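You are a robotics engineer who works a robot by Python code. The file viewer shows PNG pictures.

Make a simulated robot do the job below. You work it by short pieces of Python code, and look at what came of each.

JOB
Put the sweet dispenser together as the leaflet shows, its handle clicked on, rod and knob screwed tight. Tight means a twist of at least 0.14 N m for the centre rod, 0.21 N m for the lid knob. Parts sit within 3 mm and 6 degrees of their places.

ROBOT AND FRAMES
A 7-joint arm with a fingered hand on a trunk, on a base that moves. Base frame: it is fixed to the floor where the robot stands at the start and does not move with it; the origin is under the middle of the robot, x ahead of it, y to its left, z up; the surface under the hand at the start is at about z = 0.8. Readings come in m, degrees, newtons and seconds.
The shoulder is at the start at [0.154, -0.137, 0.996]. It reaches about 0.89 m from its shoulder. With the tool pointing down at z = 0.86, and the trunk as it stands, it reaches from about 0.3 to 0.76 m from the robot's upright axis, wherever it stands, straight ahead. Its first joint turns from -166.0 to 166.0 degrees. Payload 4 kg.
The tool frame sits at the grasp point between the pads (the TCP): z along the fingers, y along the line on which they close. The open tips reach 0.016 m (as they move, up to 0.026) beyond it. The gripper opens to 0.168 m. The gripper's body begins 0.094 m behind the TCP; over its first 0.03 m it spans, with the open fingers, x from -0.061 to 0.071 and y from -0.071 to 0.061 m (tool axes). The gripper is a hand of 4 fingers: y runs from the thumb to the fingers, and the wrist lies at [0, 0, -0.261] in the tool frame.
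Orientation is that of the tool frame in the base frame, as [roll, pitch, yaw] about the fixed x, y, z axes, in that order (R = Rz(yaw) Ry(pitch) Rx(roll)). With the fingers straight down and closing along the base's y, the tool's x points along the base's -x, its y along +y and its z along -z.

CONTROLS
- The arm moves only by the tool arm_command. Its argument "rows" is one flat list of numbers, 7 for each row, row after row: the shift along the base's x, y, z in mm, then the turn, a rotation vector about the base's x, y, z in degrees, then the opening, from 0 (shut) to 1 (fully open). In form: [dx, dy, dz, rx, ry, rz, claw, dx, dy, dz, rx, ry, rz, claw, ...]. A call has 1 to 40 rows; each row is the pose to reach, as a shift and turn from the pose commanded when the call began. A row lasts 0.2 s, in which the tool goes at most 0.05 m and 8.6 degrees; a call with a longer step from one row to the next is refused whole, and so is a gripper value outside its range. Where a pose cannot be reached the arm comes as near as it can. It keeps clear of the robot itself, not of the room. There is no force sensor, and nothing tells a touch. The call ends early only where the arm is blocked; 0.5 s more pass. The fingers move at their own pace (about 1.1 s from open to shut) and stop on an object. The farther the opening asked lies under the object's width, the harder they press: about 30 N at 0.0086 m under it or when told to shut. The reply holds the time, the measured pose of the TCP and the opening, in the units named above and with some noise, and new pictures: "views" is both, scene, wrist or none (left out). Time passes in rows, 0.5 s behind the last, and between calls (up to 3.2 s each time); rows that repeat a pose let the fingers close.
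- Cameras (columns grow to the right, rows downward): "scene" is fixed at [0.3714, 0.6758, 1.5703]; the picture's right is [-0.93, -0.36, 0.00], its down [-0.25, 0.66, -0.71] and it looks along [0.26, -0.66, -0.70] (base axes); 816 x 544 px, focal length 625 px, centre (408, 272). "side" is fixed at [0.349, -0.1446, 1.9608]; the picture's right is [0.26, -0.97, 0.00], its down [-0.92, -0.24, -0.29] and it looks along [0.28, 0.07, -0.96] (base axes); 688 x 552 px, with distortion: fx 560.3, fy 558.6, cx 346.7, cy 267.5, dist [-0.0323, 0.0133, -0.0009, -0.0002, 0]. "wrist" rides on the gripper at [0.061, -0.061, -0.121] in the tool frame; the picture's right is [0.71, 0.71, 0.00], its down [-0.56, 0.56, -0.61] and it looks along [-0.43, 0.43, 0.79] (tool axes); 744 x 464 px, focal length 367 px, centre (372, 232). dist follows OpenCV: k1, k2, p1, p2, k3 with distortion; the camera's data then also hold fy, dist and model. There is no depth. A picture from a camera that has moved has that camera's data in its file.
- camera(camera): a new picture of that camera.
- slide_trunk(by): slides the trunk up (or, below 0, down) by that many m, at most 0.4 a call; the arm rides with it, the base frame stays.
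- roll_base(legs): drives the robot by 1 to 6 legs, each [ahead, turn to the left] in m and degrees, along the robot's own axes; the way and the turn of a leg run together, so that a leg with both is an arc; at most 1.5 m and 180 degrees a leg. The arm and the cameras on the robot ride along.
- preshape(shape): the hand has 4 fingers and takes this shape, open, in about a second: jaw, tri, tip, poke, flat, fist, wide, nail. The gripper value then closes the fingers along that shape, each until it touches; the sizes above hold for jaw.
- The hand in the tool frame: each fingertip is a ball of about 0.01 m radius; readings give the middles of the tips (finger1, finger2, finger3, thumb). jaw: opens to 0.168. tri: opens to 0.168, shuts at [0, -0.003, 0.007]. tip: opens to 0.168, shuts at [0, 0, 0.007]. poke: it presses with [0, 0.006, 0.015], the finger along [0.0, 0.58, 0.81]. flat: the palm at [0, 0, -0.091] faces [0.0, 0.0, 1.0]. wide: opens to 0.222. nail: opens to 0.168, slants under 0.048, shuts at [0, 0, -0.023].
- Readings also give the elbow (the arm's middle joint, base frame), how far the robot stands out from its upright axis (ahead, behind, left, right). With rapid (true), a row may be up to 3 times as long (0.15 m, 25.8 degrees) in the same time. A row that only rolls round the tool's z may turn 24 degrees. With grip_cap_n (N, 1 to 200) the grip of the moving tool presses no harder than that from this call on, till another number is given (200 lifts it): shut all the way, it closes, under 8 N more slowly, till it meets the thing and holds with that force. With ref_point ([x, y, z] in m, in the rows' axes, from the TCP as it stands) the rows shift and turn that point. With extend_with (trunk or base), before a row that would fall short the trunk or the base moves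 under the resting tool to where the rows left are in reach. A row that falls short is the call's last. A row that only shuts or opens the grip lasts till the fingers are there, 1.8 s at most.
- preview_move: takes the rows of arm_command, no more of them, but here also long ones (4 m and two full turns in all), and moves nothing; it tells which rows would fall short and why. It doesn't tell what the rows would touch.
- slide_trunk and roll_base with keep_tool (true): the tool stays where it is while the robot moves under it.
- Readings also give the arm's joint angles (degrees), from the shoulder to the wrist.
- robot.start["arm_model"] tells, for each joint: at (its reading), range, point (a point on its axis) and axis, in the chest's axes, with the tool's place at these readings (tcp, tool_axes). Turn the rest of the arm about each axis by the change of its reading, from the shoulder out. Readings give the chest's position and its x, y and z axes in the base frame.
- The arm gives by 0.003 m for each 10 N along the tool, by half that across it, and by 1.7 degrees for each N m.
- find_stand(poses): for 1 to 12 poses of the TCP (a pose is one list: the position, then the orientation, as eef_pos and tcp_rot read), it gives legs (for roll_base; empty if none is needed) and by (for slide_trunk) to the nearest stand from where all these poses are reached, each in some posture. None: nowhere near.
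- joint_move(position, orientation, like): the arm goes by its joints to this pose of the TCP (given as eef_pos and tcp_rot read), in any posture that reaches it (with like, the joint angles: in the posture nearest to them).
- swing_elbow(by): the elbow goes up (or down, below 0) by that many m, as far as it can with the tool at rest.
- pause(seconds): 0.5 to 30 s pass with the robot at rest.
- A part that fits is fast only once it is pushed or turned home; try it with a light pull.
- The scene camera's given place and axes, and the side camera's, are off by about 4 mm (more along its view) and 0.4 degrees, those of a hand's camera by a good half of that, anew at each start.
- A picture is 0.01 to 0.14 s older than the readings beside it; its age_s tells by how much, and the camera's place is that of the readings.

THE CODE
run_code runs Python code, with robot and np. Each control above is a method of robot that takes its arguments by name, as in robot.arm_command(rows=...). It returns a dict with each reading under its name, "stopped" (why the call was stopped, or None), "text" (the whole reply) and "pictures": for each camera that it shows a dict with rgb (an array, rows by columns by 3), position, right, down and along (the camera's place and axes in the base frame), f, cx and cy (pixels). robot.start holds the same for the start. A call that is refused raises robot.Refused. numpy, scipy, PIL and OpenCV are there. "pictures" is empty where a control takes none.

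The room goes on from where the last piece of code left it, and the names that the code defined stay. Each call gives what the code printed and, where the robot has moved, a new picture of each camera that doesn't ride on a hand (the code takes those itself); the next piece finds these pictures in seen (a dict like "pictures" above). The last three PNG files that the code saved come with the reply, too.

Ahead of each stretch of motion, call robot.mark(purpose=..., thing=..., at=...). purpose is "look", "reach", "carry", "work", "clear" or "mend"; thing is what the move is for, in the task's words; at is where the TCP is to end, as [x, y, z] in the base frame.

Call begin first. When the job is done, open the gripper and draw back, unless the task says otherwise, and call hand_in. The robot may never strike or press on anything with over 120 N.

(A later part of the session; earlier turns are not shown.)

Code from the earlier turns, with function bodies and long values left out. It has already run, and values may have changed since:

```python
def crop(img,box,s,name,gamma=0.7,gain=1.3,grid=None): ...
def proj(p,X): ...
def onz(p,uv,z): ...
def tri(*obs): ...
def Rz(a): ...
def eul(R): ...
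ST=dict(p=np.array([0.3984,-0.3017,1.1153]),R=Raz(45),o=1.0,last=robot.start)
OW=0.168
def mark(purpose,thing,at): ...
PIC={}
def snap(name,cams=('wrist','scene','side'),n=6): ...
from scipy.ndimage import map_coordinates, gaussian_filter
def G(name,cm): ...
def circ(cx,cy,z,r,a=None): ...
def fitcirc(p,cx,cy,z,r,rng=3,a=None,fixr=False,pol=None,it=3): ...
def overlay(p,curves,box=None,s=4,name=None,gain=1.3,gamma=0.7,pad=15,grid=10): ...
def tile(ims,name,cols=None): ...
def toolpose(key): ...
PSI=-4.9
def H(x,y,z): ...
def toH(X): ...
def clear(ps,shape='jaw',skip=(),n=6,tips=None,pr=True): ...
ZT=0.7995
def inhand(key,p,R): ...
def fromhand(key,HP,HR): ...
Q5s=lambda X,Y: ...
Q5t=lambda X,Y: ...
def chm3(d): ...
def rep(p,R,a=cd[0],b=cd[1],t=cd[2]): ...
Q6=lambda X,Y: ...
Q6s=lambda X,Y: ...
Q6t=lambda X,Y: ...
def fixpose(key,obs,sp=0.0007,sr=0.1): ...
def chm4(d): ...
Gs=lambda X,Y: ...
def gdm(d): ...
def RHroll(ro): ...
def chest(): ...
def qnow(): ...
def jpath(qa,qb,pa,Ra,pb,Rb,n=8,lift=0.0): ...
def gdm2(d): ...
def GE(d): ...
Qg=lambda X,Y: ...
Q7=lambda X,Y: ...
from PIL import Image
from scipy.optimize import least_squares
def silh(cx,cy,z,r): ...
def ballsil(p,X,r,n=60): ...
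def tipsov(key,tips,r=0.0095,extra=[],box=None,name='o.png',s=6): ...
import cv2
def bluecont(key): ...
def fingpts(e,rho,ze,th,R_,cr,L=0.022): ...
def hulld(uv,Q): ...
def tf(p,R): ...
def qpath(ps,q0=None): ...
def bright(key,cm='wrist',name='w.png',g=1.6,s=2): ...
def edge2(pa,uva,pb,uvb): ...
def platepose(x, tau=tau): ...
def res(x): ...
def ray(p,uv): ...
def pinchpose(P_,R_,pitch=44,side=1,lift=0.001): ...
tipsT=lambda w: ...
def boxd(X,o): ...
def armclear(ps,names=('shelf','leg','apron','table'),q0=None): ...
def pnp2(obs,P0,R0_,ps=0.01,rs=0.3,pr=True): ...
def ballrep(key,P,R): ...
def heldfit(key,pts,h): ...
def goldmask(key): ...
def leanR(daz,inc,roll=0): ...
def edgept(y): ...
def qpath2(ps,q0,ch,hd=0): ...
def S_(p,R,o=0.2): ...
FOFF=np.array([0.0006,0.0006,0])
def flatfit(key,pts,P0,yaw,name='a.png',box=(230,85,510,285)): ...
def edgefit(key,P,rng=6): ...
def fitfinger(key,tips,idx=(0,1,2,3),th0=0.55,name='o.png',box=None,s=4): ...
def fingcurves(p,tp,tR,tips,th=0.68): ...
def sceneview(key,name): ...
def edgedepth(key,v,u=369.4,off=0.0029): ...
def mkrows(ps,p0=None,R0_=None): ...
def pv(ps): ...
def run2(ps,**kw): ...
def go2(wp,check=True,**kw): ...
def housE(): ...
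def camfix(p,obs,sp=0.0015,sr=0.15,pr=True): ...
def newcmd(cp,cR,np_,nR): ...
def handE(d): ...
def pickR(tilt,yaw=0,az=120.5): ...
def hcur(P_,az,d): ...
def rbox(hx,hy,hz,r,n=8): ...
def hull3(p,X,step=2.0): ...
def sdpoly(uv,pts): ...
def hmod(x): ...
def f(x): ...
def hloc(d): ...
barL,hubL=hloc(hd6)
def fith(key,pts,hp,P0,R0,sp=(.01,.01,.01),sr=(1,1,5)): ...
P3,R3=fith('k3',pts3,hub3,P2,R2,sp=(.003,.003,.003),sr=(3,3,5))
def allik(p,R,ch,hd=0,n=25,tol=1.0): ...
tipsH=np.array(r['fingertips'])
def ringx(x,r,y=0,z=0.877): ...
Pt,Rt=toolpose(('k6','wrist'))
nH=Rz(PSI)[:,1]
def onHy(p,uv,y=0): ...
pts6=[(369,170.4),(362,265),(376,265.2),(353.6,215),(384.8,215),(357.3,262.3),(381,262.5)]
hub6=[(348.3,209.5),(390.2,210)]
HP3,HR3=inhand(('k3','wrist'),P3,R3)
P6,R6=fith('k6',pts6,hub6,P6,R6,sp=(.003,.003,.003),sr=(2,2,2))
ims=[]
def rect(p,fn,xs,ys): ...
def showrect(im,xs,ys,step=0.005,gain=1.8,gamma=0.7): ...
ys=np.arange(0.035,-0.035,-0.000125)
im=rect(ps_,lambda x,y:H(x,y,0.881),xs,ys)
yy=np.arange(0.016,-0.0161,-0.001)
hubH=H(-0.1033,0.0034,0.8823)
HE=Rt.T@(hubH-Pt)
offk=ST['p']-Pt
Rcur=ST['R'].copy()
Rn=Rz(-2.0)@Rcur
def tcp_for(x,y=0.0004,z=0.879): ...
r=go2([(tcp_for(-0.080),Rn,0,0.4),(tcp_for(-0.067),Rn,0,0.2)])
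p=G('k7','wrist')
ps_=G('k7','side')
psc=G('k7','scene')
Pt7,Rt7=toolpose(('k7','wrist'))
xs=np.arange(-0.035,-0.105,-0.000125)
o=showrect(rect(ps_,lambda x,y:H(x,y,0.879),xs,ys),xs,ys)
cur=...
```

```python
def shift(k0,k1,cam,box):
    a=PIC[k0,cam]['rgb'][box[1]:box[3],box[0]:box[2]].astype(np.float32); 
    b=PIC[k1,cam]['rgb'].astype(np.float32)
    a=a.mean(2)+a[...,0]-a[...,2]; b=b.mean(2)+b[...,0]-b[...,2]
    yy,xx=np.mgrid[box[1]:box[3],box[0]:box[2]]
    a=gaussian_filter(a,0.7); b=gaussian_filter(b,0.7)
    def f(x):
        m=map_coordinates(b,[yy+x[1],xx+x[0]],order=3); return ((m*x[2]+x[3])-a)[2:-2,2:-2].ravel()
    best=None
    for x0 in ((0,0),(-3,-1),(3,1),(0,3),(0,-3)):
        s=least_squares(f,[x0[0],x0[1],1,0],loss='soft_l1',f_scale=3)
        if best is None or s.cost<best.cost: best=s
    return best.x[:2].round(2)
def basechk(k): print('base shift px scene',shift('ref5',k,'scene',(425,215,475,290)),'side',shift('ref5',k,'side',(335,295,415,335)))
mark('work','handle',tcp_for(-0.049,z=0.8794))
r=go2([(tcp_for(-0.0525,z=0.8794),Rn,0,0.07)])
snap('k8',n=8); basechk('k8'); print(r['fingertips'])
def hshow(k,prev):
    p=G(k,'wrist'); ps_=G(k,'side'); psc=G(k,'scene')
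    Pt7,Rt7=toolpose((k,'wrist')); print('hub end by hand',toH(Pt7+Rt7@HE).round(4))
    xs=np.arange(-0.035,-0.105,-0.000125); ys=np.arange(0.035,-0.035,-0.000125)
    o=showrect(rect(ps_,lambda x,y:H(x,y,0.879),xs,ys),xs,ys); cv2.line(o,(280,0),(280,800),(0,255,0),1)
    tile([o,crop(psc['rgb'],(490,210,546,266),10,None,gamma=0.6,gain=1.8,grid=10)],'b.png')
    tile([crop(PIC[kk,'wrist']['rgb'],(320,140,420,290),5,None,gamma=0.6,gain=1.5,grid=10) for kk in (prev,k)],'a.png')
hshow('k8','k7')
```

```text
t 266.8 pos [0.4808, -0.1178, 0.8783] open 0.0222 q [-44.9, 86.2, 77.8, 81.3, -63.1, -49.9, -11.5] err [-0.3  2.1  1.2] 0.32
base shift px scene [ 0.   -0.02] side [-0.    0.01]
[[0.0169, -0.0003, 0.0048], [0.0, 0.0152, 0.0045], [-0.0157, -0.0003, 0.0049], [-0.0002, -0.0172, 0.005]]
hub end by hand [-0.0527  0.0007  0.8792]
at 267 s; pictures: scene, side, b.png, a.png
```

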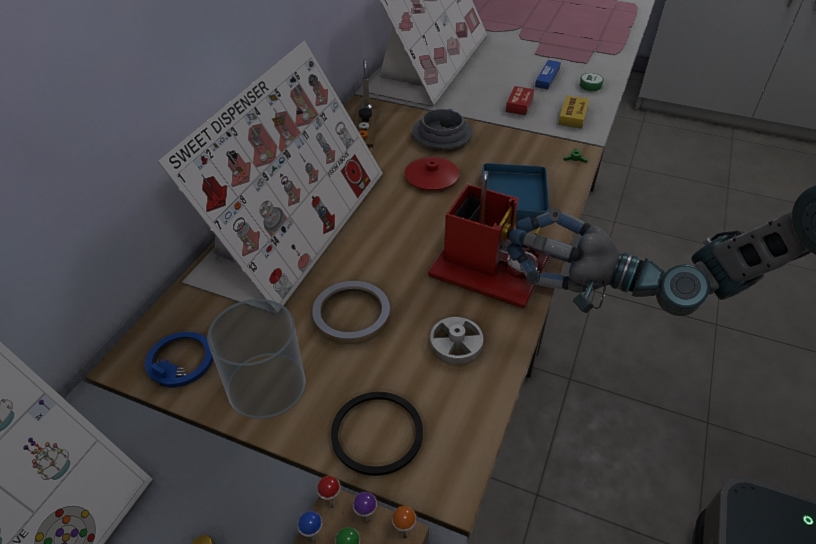

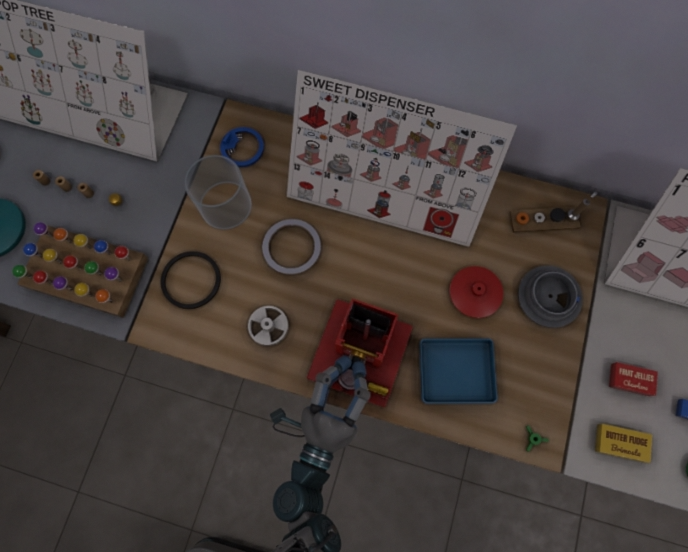

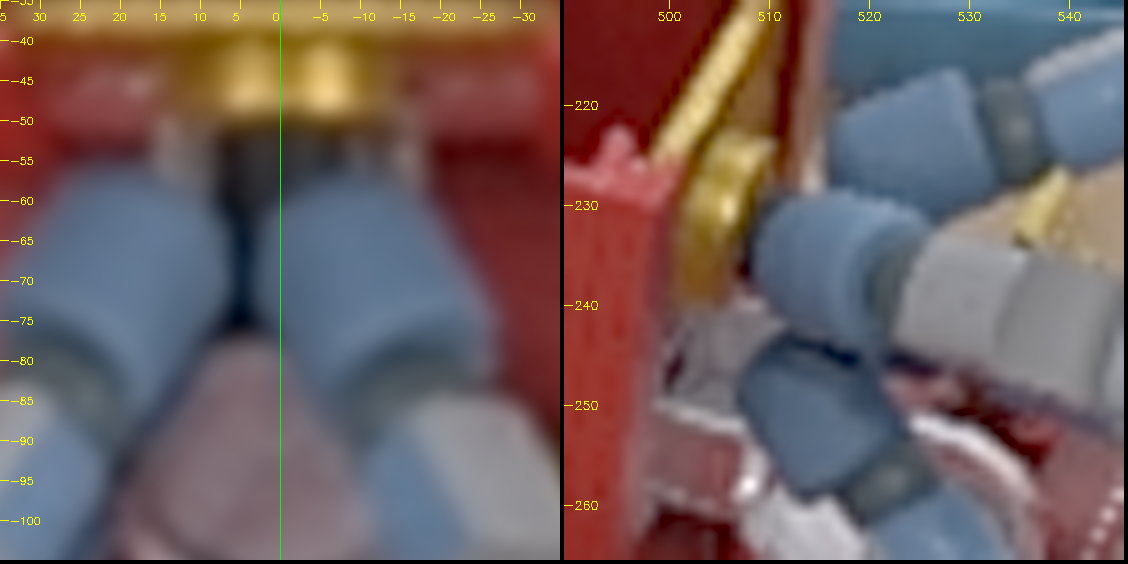

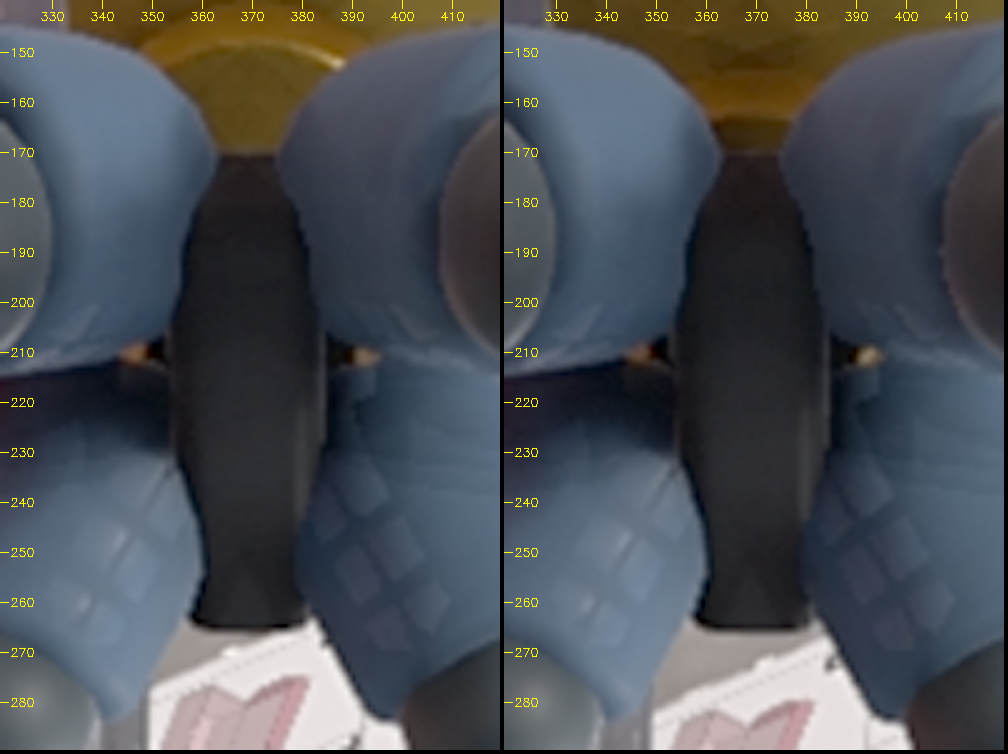

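```python
r=go2([(tcp_for(-0.0465,y=0.0002,z=0.8794),Rn,0,0.04)])
snap('k9',n=8); basechk('k9'); print(r['fingertips']); hshow('k9','k8')
```

```text
t 268.6 pos [0.4834, -0.1187, 0.8771] open 0.0223 q [-44.4, 85.4, 77.7, 81.2, -62.4, -49.9, -10.8] err [-3.7  1.9 -0. ] 0.39
base shift px scene [-0.01  0.03] side [-0.01 -0.02]
[[0.0169, -0.0003, 0.0048], [0.0004, 0.016, 0.0052], [-0.0157, -0.0003, 0.0049], [-0.0009, -0.0152, 0.0043]]
hub end by hand [-0.0515 -0.0001  0.8805]
at 269 s; pictures: scene, side, b.png, a.png
```

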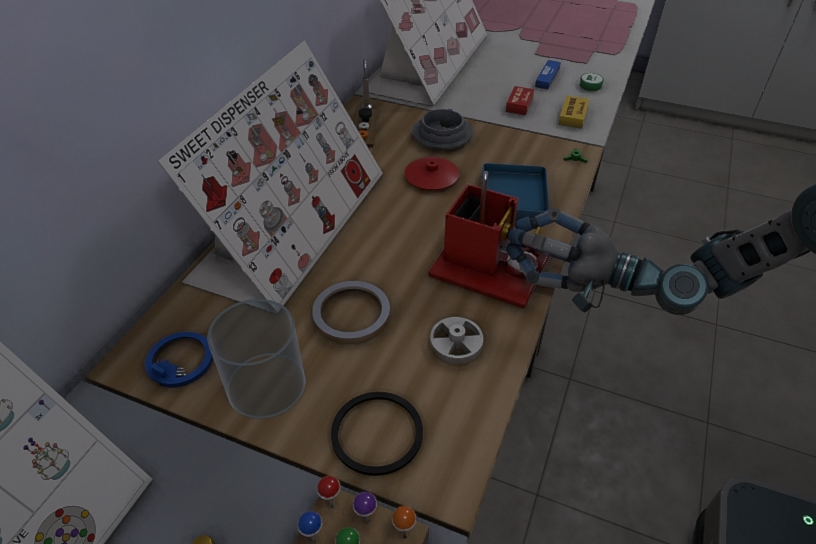

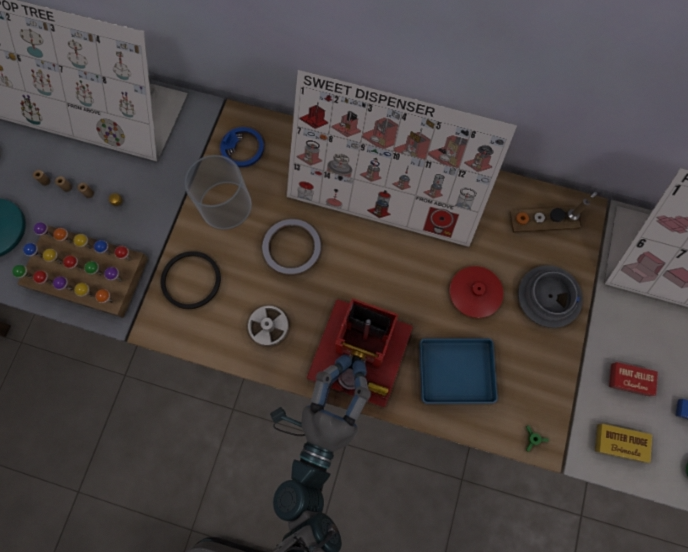

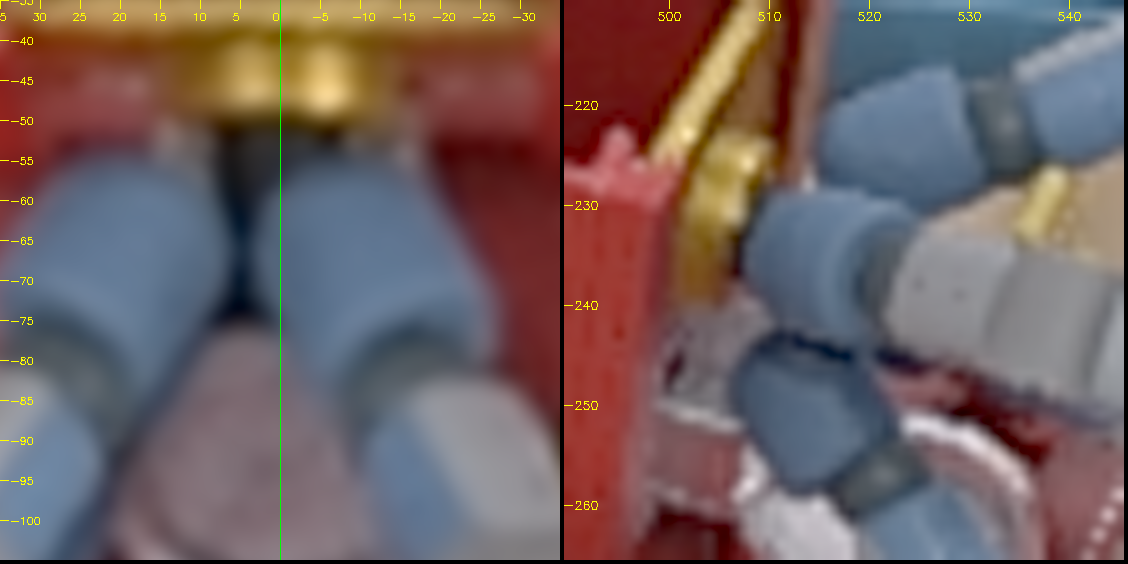

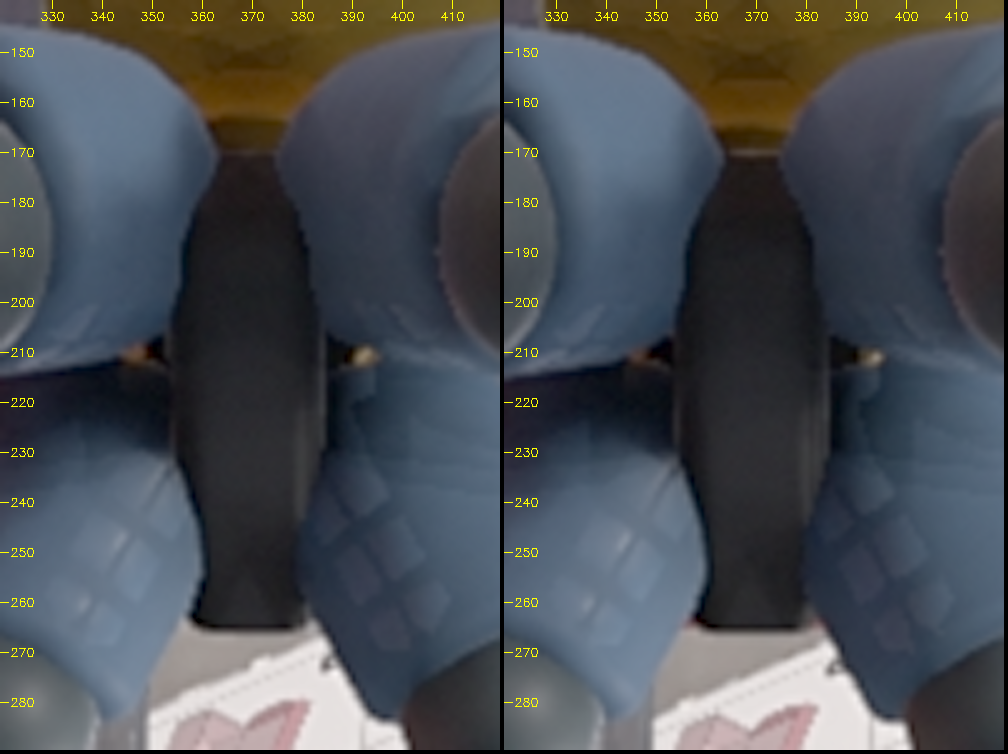

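```python
r=go2([(tcp_for(-0.0435,y=0.0002,z=0.879),Rn,0,0.04)])
snap('k10',n=8); basechk('k10'); print(r['fingertips']); hshow('k10','k9')
for a,b in(('k7','k8'),('k8','k9'),('k9','k10')): print(a,b,'housing in wrist',shift(a,b,'wrist',(440,60,500,130)) if a!='k7' else '', 'hand in scene',shift(a,b,'scene',(525,232,560,256)) if a!='k7' else '')
```

```text
t 269.9 pos [0.4838, -0.1188, 0.877] open 0.0228 q [-44.2, 85.0, 77.9, 81.0, -62.2, -50.0, -10.6] err [-6.3  2.1  0.3] 0.22
base shift px scene [-0.01  0.03] side [-0.   -0.04]
[[0.0169, -0.0003, 0.0048], [0.0001, 0.0164, 0.0043], [-0.0155, 0.0001, 0.0038], [-0.0009, -0.0152, 0.0043]]
hub end by hand [-0.0511 -0.0002  0.8803]
k7 k8 housing in wrist  hand in scene 
k8 k9 housing in wrist [0.19 1.67] hand in scene [-0.37 -0.02]
k9 k10 housing in wrist [-0.   -0.06] hand in scene [-0.01 -0.02]
at 270 s; pictures: scene, side, b.png, a.png
```

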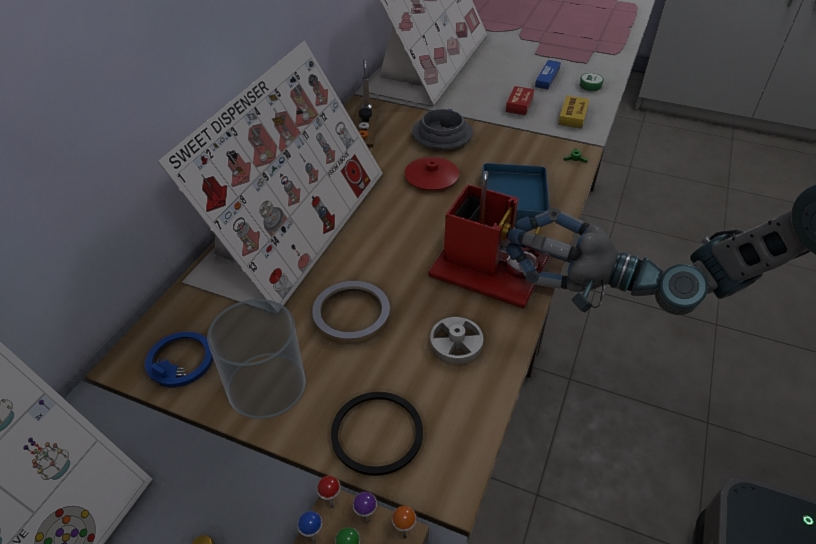

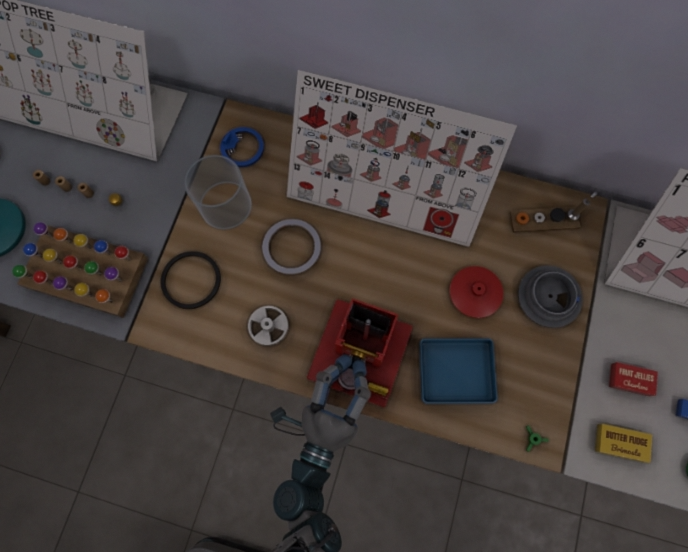

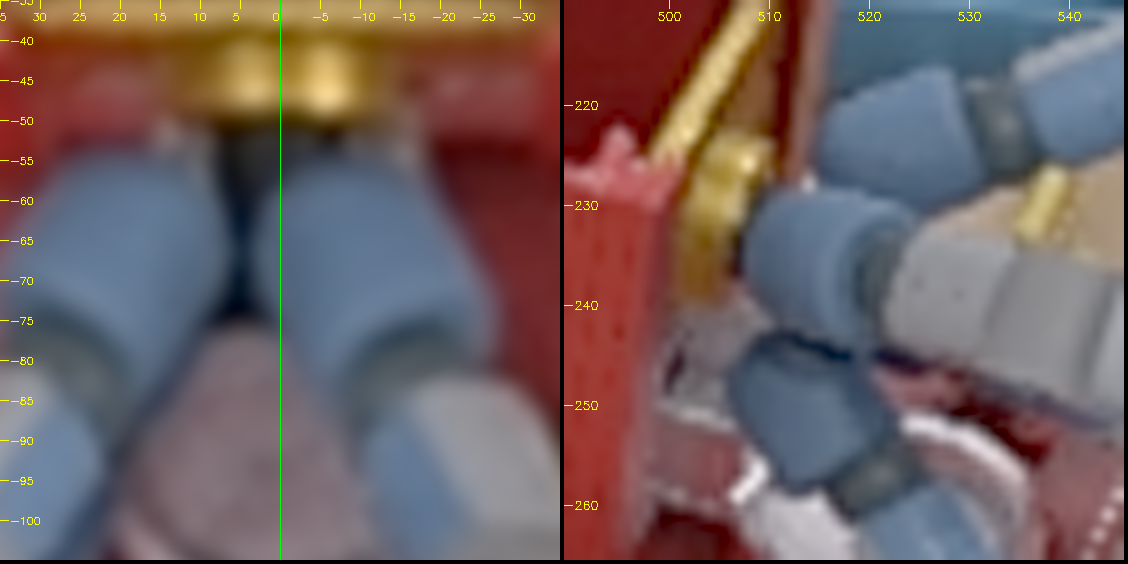

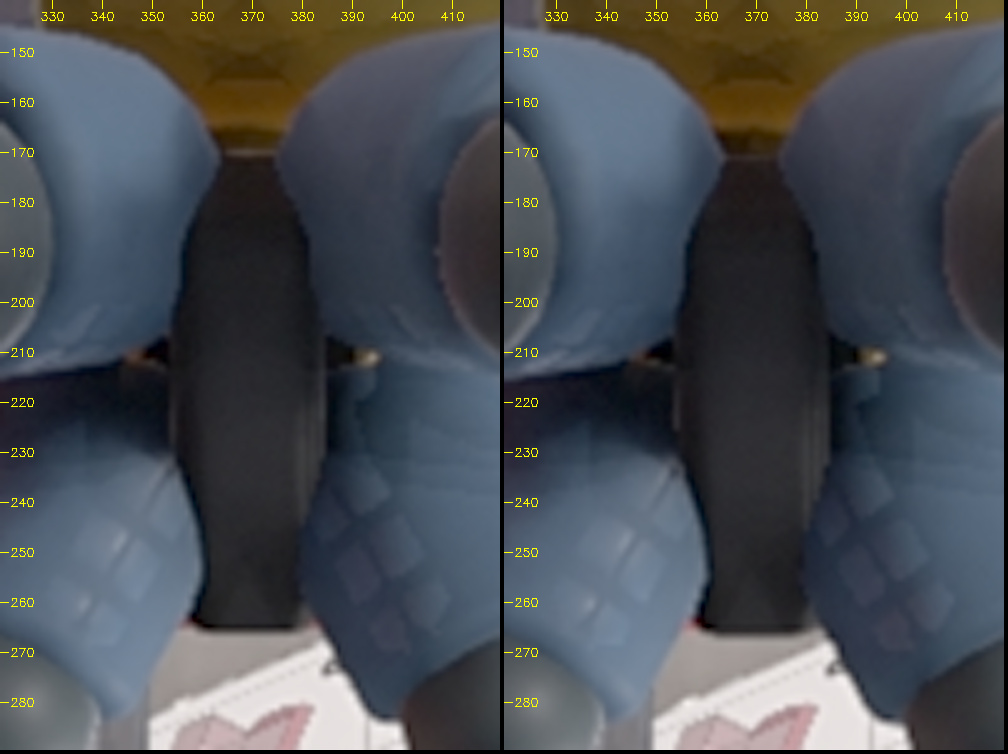

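```python
r=go2([(tcp_for(-0.0542,y=0.0002,z=0.879),Rn,0,0.08)])
snap('k11',n=8); basechk('k11'); print(r['fingertips']); hshow('k11','k10')
for a,b in(('k8','k11'),('k10','k11')): print(a,b,'housing in wrist',shift(a,b,'wrist',(440,60,500,130)),'boss',shift(a,b,'wrist',(356,148,386,167)), 'hand in scene',shift(a,b,'scene',(525,232,560,256)),'plate in scene',shift(a,b,'scene',(498,205,513,232)))
```

```text
t 271.3 pos [0.48, -0.1181, 0.8768] open 0.0225 q [-44.8, 86.2, 77.8, 81.3, -63.3, -49.7, -11.7] err [0.6 1.8 0.1] 0.41
base shift px scene [-0.01  0.02] side [-0.   -0.06]
[[0.0169, -0.0003, 0.0048], [0.0001, 0.0164, 0.0043], [-0.0155, 0.0001, 0.0038], [-0.0009, -0.0152, 0.0043]]
hub end by hand [-0.0531  0.0001  0.879 ]
k8 k11 housing in wrist [-0.   -0.01] boss [-0.44  1.55] hand in scene [-0.   -0.12] plate in scene [0.49 0.28]
k10 k11 housing in wrist [-0.44 -2.27] boss [ 0.11 -0.76] hand in scene [0.79 0.02] plate in scene [0.74 0.36]
at 271 s; pictures: scene, side, b.png, a.png
```

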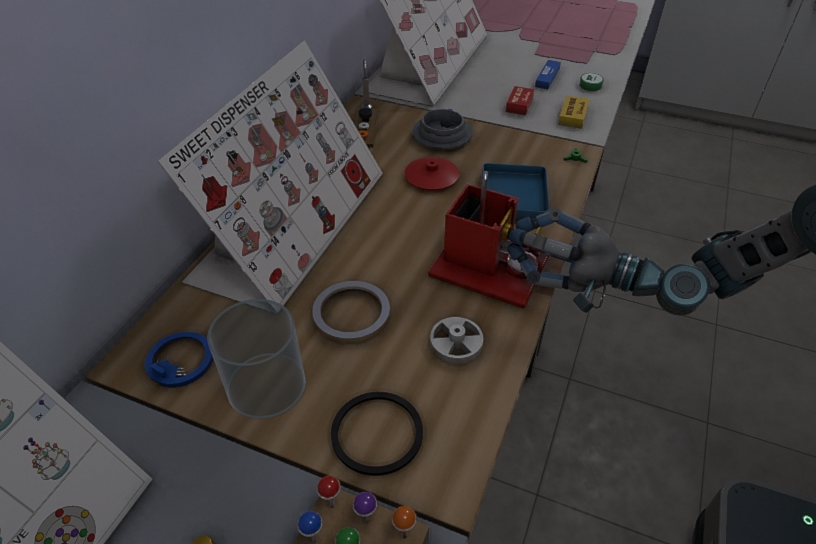

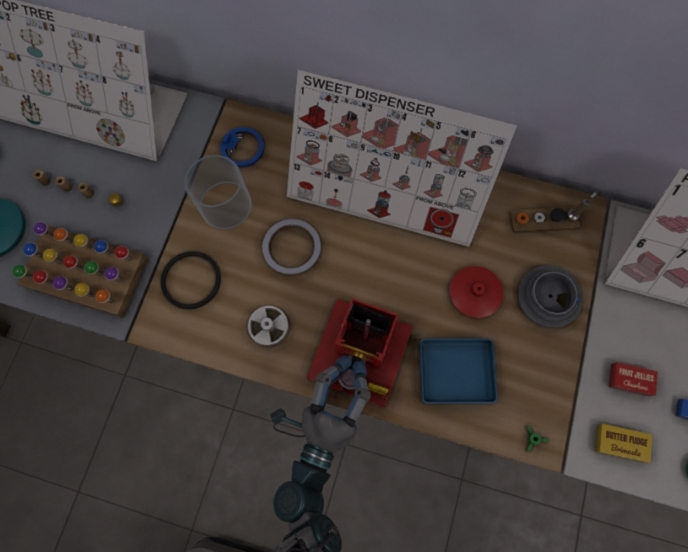

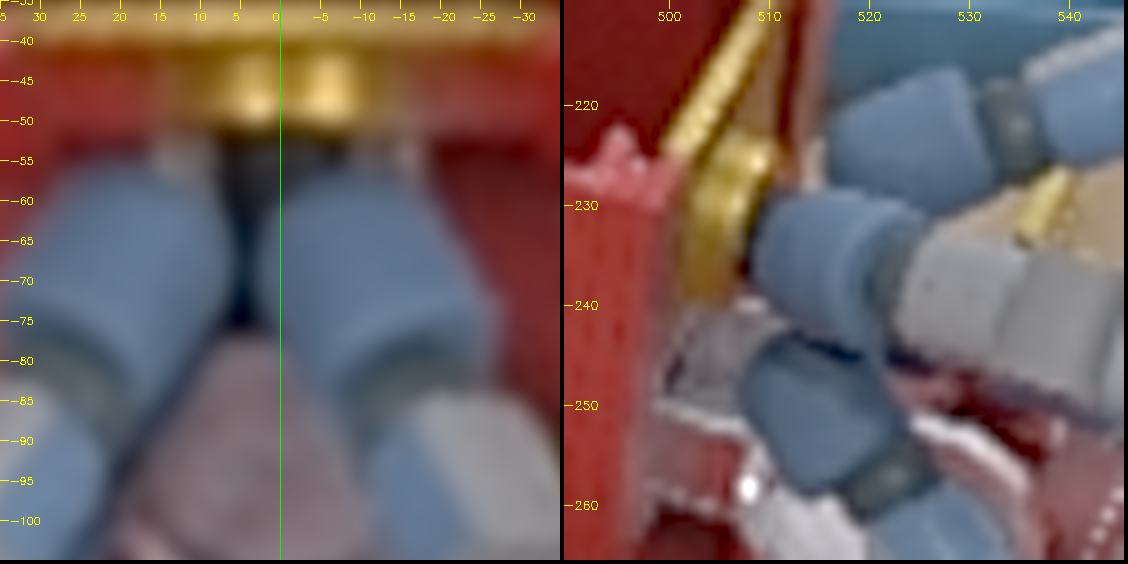

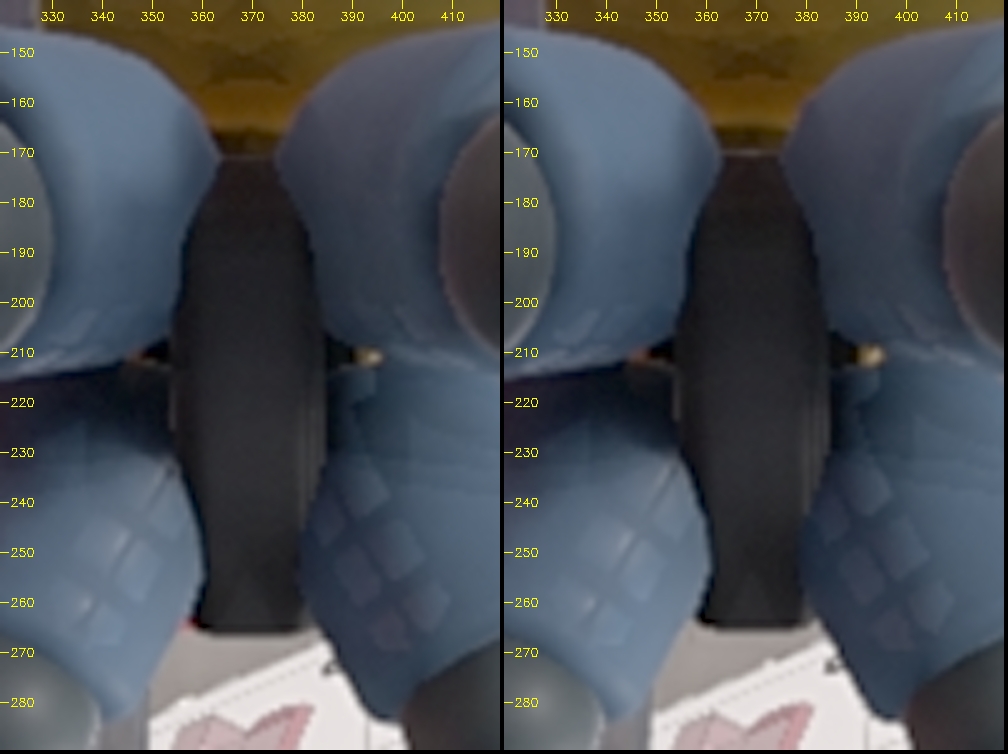

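```python
sc=G('ref5','scene'); sd=G('ref5','side')
tile([crop(sc['rgb'],(405,100,480,160),10,None,gamma=0.6,gain=2.0,grid=10),crop(sd['rgb'],(510,255,590,335),8,None,gamma=0.6,gain=2.2,grid=10)],'a.png')
print([k for k in PIC if k[1]=='wrist'])
```

```text
[('start', 'wrist'), ('dish', 'wrist'), ('dish2', 'wrist'), ('dish3', 'wrist'), ('dish4', 'wrist'), ('dish5', 'wrist'), ('dish6', 'wrist'), ('dish7', 'wrist'), ('dish8', 'wrist'), ('dish9', 'wrist'), ('leafL', 'wrist'), ('sign1', 'wrist'), ('sign2', 'wrist'), ('sign3', 'wrist'), ('sign4', 'wrist'), ('sign5', 'wrist'), ('sign6', 'wrist'), ('sign7', 'wrist'), ('sign8', 'wrist'), ('sign9', 'wrist'), ('leafR', 'wrist'), ('box1', 'wrist'), ('box2', 'wrist'), ('box3', 'wrist'), ('box4', 'wrist'), ('box5', 'wrist'), ('ch1', 'wrist'), ('ch2', 'wrist'), ('ch3', 'wrist'), ('ch4', 'wrist'), ('ch5', 'wrist'), ('ch6', 'wrist'), ('ch7', 'wrist'), ('ch8', 'wrist'), ('ch9', 'wrist'), ('g1', 'wrist'), ('g2', 'wrist'), ('g3', 'wrist'), ('g4', 'wrist'), ('g5', 'wrist'), ('g6', 'wrist'), ('g7', 'wrist'), ('g8', 'wrist'), ('g9', 'wrist'), ('g10', 'wrist'), ('g0', 'wrist'), ('f0', 'wrist'), ('f1', 'wrist'), ('f2', 'wrist'), ('f3', 'wrist'), ('f4', 'wrist'), ('f5', 'wrist'), ('f6', 'wrist'), ('f7', 'wrist'), ('f8', 'wrist'), ('f9', 'wrist'), ('h0', 'wrist'), ('h1', 'wrist'), ('h2', 'wrist'), ('h3', 'wrist'), ('h4', 'wrist'), ('h5', 'wrist'), ('h6', 'wrist'), ('h7', 'wrist'), ('h8', 'wrist'), ('i0', 'wrist'), ('i1', 'wrist'), ('i2', 'wrist'), ('i3', 'wrist'), ('i4', 'wrist'), ('i5', 'wrist'), ('j0', 'wrist'), ('j1', 'wrist'), ('j2', 'wrist'), ('j3', 'wrist'), ('k1', 'wrist'), ('k2', 'wrist'), ('k3', 'wrist'), ('k4', 'wrist'), ('k5', 'wrist'), ('k6', 'wrist'), ('k7', 'wrist'), ('k8', 'wrist'), ('k9', 'wrist'), ('k10', 'wrist'), ('k11', 'wrist')]
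at 271 s; pictures: a.png
```

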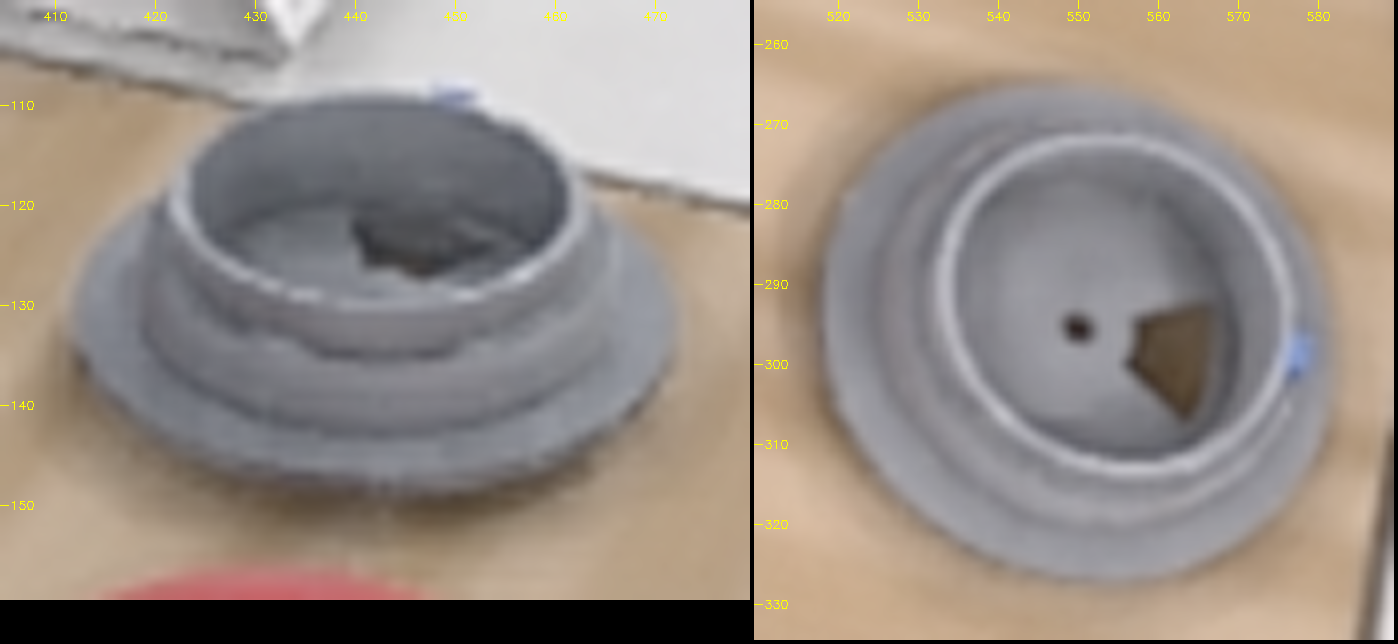

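```python
def views_of(X,maxd=0.6,margin=30):
    out=[]
    for k in PIC:
        if k[1]!='wrist': continue
        p=G(*k); v=np.array(X)-p['position']
        if v@np.array(p['along'])<0.03: continue
        uv=proj(p,np.array(X)[None])[0]
        if margin<uv[0]<744-margin and margin<uv[1]<464-margin and np.linalg.norm(v)<maxd: out.append((k[0],round(np.linalg.norm(v),3),uv.round(0),round(np.degrees(np.arcsin(-v[2]/np.linalg.norm(v))))))
    return sorted(out,key=lambda t:t[1])
vs=views_of([0.745,-0.483,0.82],0.7,10)
for v in vs: print(v)
def closeups(X,r,names,size=330,gain=1.4,gamma=0.7):
    ims=[]
    for nm in names:
        p=G(nm,'wrist'); uv=proj(p,ballsil(p,np.array(X),r)); b=(int(max(0,uv[:,0].min())),int(max(0,uv[:,1].min())),int(min(744,uv[:,0].max())),int(min(464,uv[:,1].max())))
        im=crop(p['rgb'],b,size/max(b[2]-b[0],b[3]-b[1]),None,gamma,gain); cv2.putText(im,nm,(4,14),cv2.FONT_HERSHEY_SIMPLEX,0.5,(255,255,0),1); ims.append(im)
    return ims
tile(closeups([0.745,-0.483,0.82],0.08,[v[0] for v in vs[:16]]),'a.png',4)
```

```text
('dish3', np.float64(0.267), array([299., 412.]), 25)
('dish4', np.float64(0.267), array([299., 410.]), 26)
('dish5', np.float64(0.267), array([299., 410.]), 26)
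('dish6', np.float64(0.279), array([303., 372.]), 30)
('k4', np.float64(0.298), array([608., 134.]), 52)
('dish', np.float64(0.331), array([292., 307.]), 39)
('dish2', np.float64(0.335), array([291., 310.]), 39)
('sign7', np.float64(0.51), array([679., 412.]), 17)
('sign5', np.float64(0.514), array([668., 376.]), 16)
('sign6', np.float64(0.514), array([670., 393.]), 16)
('sign8', np.float64(0.514), array([676., 415.]), 17)
('box5', np.float64(0.521), array([536., 384.]), 27)
('box4', np.float64(0.522), array([536., 386.]), 26)
('sign4', np.float64(0.528), array([644., 344.]), 18)
('ch8', np.float64(0.539), array([698.,  42.]), 17)
('ch7', np.float64(0.553), array([683.,  90.]), 22)
('box3', np.float64(0.559), array([510., 335.]), 34)
('ch6', np.float64(0.56), array([676.,  98.]), 23)
('ch9', np.float64(0.56), array([676.,  40.]), 16)
('ch5', np.float64(0.563), array([693., 121.]), 23)
('g5', np.float64(0.573), array([109., 178.]), 6)
('start', np.float64(0.592), array([ 64., 152.]), 44)
('k10', np.float64(0.594), array([333., 276.]), 6)
('k9', np.float64(0.595), array([333., 276.]), 6)
('k8', np.float64(0.596), array([334., 276.]), 6)
('k11', np.float64(0.596), array([333., 276.]), 6)
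('ch3', np.float64(0.603), array([212., 325.]), 34)
('k7', np.float64(0.606), array([334., 269.]), 6)
('k6', np.float64(0.633), array([334., 264.]), 6)
at 271 s; pictures: a.png
```

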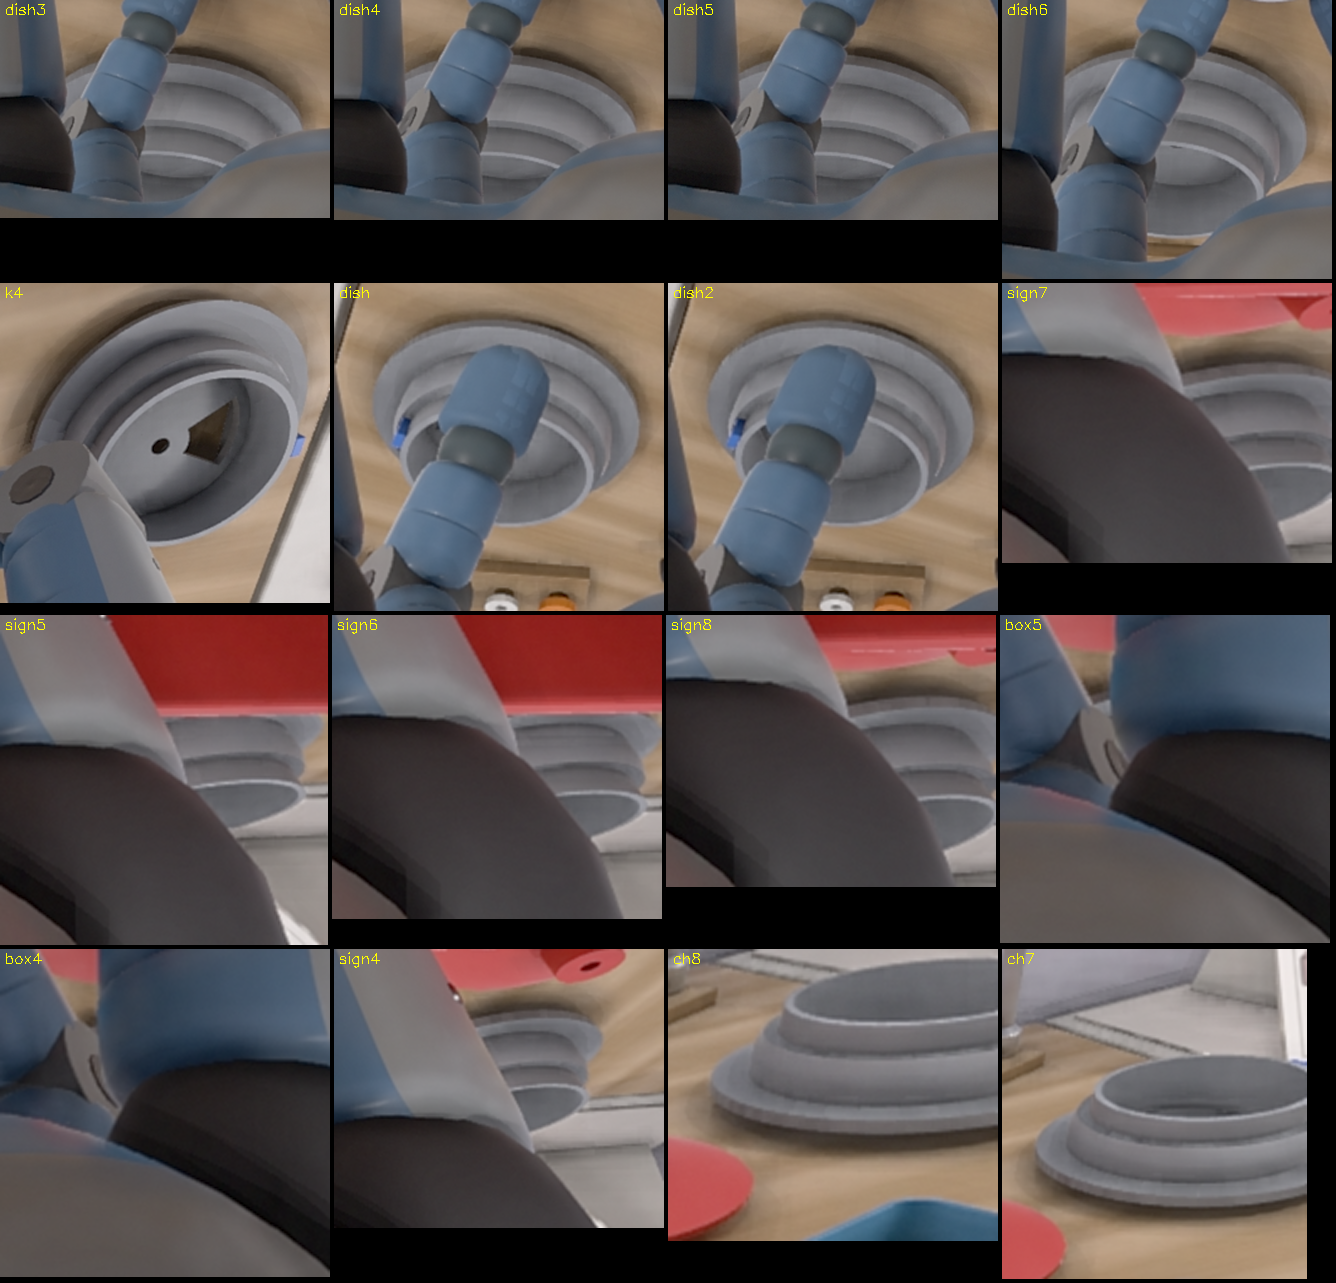

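```python
prof=[(0.068,0.0065),(0.068,0.0105),(0.052,0.0105),(0.052,0.024),(0.0455,0.029),(0.0455,0.040),(0.043,0.040)]
def hopc(cx,cy,z0,prof=prof): return [circ(cx,cy,z0+z,r_,np.arange(0,361,4)) for r_,z in prof]
ims=[]
for key in(('k4','wrist'),('ch7','wrist'),('dish','wrist'),('ref5','scene'),('ref5','side'),('ch8','wrist')):
    p=G(*key); im=overlay(p,hopc(0.745,-0.483,ZT),s=None,pad=6,gain=1.5 if key[1]=='wrist' else 2.0); ims.append(cv2.resize(im,None,fx=0.75,fy=0.75,interpolation=cv2.INTER_AREA))
tile(ims,'a.png',2)
```

```text
at 271 s; pictures: a.png
```

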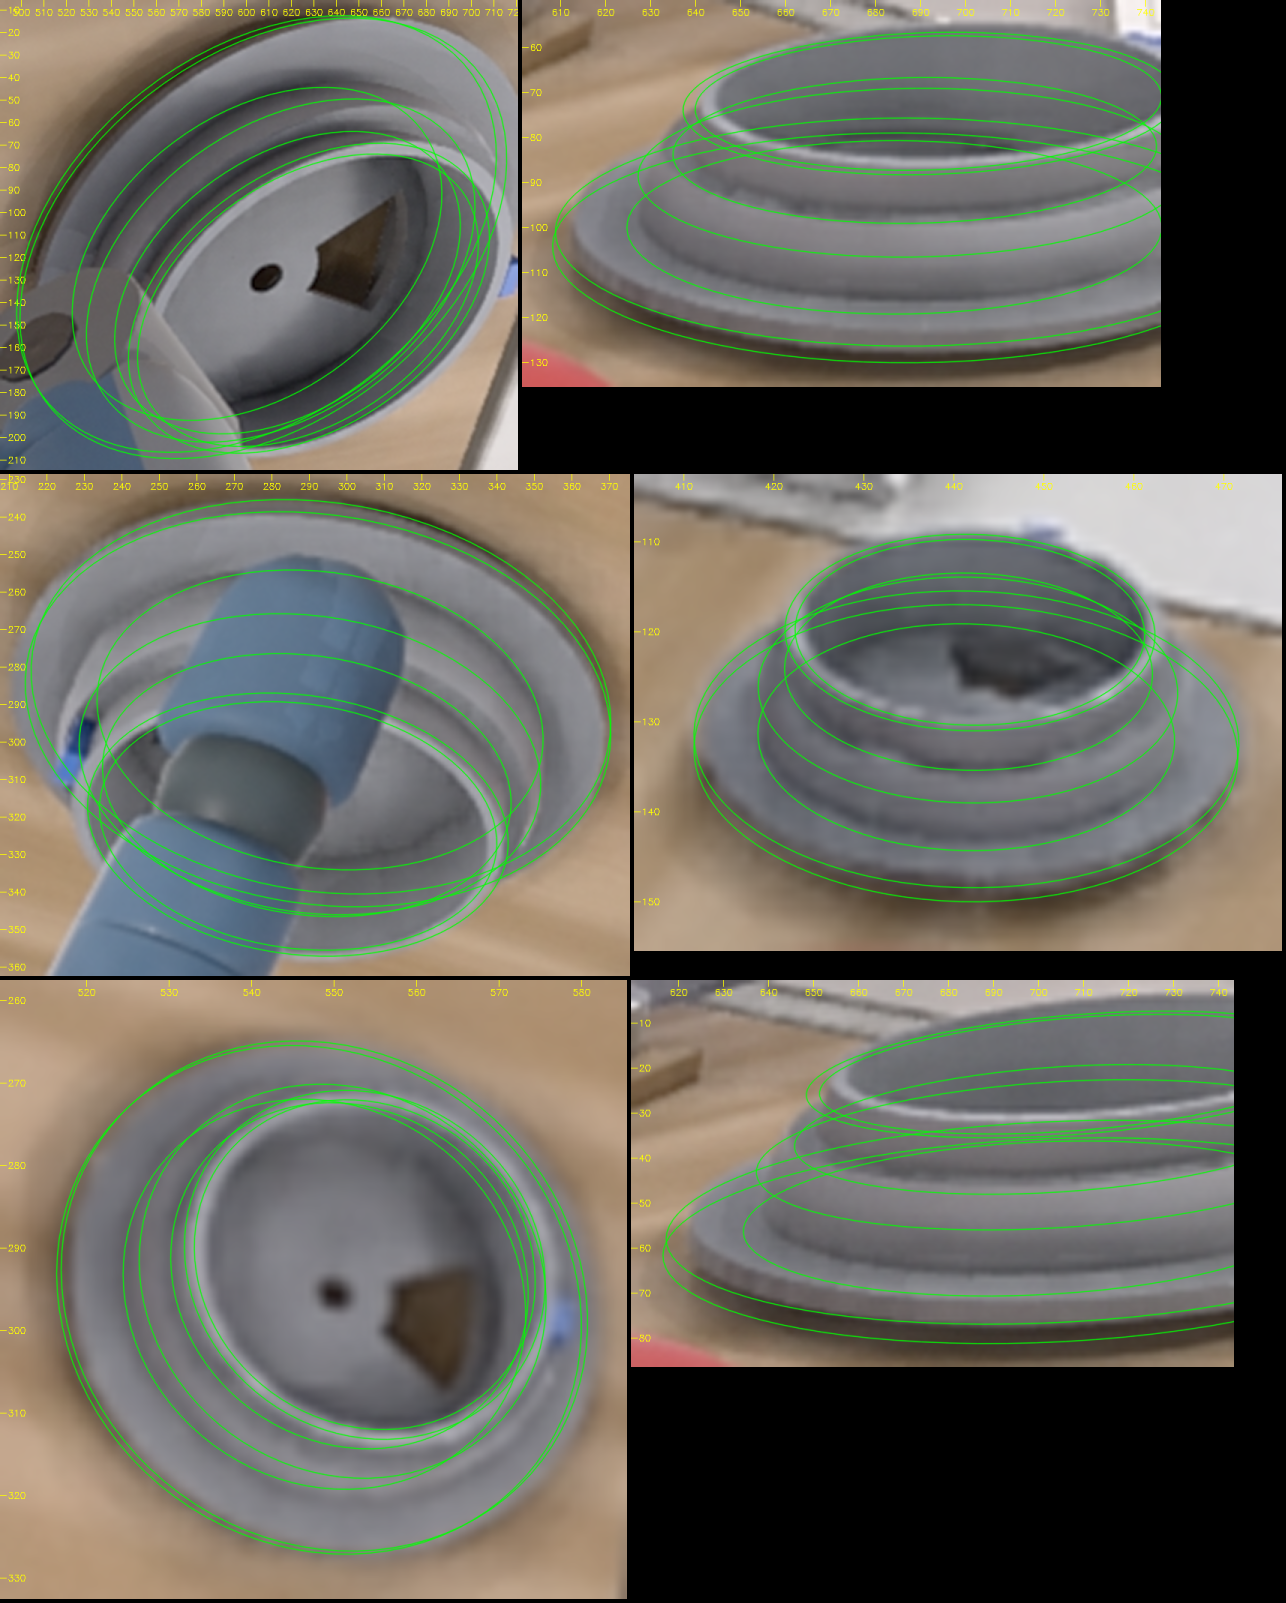

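```python
p=G('k4','wrist')
print('rim in side',fitcirc(sd,0.7455,-0.485,0.8405,0.0432,rng=1.5,pol=1),fitcirc(sd,0.7455,-0.485,0.8405,0.0432,rng=1.5,pol=-1))
# centre hole triangulation and mark
print('hole',tri((sd,(550.0,295.7)),(p,(609.5,128.7))))
print('mark',tri((sd,(577.3,299)),(sc,(449.7,109.1)),(G('dish','wrist'),(226,307))))
# ridge fit of the bright rim top in several views
def ridge(p,X,rng=3):
    uv=proj(p,X); t=np.gradient(uv,axis=0); n=np.stack([t[:,1],-t[:,0]],1); n/=np.linalg.norm(n,axis=1,keepdims=True)
    s=np.arange(-rng,rng+.01,0.2); Q=uv[:,None]+s[None,:,None]*n[:,None]
    g=gaussian_filter(p['rgb'].mean(2),0.8); v=map_coordinates(g,[Q[...,1],Q[...,0]],order=3,mode='nearest')
    i=v.argmax(1); ok=(i>0)&(i<len(s)-1)&(v.max(1)>1.1*np.maximum(v[:,0],v[:,-1]))
    return uv+s[i][:,None]*n,n,ok
x=np.array([0.7455,-0.4855,0.8405,0.0443])
for it in range(3):
    obs=[(q_,)+ridge(q_,circ(*x),rg) for q_,rg in((sd,2),(sc,1.6),(p,4),(G('ch7','wrist'),2.5),(G('dish','wrist'),3))]
    def f(y): return np.concatenate([(((proj(q_,circ(*y))-e)*n).sum(1))[ok]*(1 if q_['cam']!='wrist' else 0.4) for q_,e,n,ok in obs])
    s=least_squares(f,x,loss='cauchy',f_scale=0.4,x_scale=1e-3); x=s.x
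print(x.round(4),[int(o[3].sum()) for o in obs],np.median(abs(s.fun)))
hc=x.copy()
xs=np.arange(0.075,-0.075,-0.00025); 
ims=[showrect(rect(q_,lambda a,b:np.array([hc[0]+a,hc[1]+b,z]),xs,xs),xs,xs,0.01,gain=g) for q_,z,g in((sd,0.814,2.2),(p,0.814,1.5),(sd,hc[2],2.2),(p,hc[2],1.5))]
tile(ims,'a.png',2)
```

```text
rim in side (array([ 0.74184656, -0.48680985,  0.04907839]), 0.23190216200207397, 0.7) (array([ 0.74410059, -0.48506871,  0.04202726]), 0.08923300815383242, 1.0)
hole (array([ 0.7443, -0.486 ,  0.8127]), [[0.6, -0.0], [-2.1, 0.5]])
mark (array([ 0.743 , -0.5331,  0.8397]), [[0.2, -0.3], [0.1, -0.2], [0.9, -0.8]])
[ 0.744  -0.4851  0.8413  0.0447] [89, 39, 31, 43, 45] 0.18100904331742101
at 271 s; pictures: a.png
```

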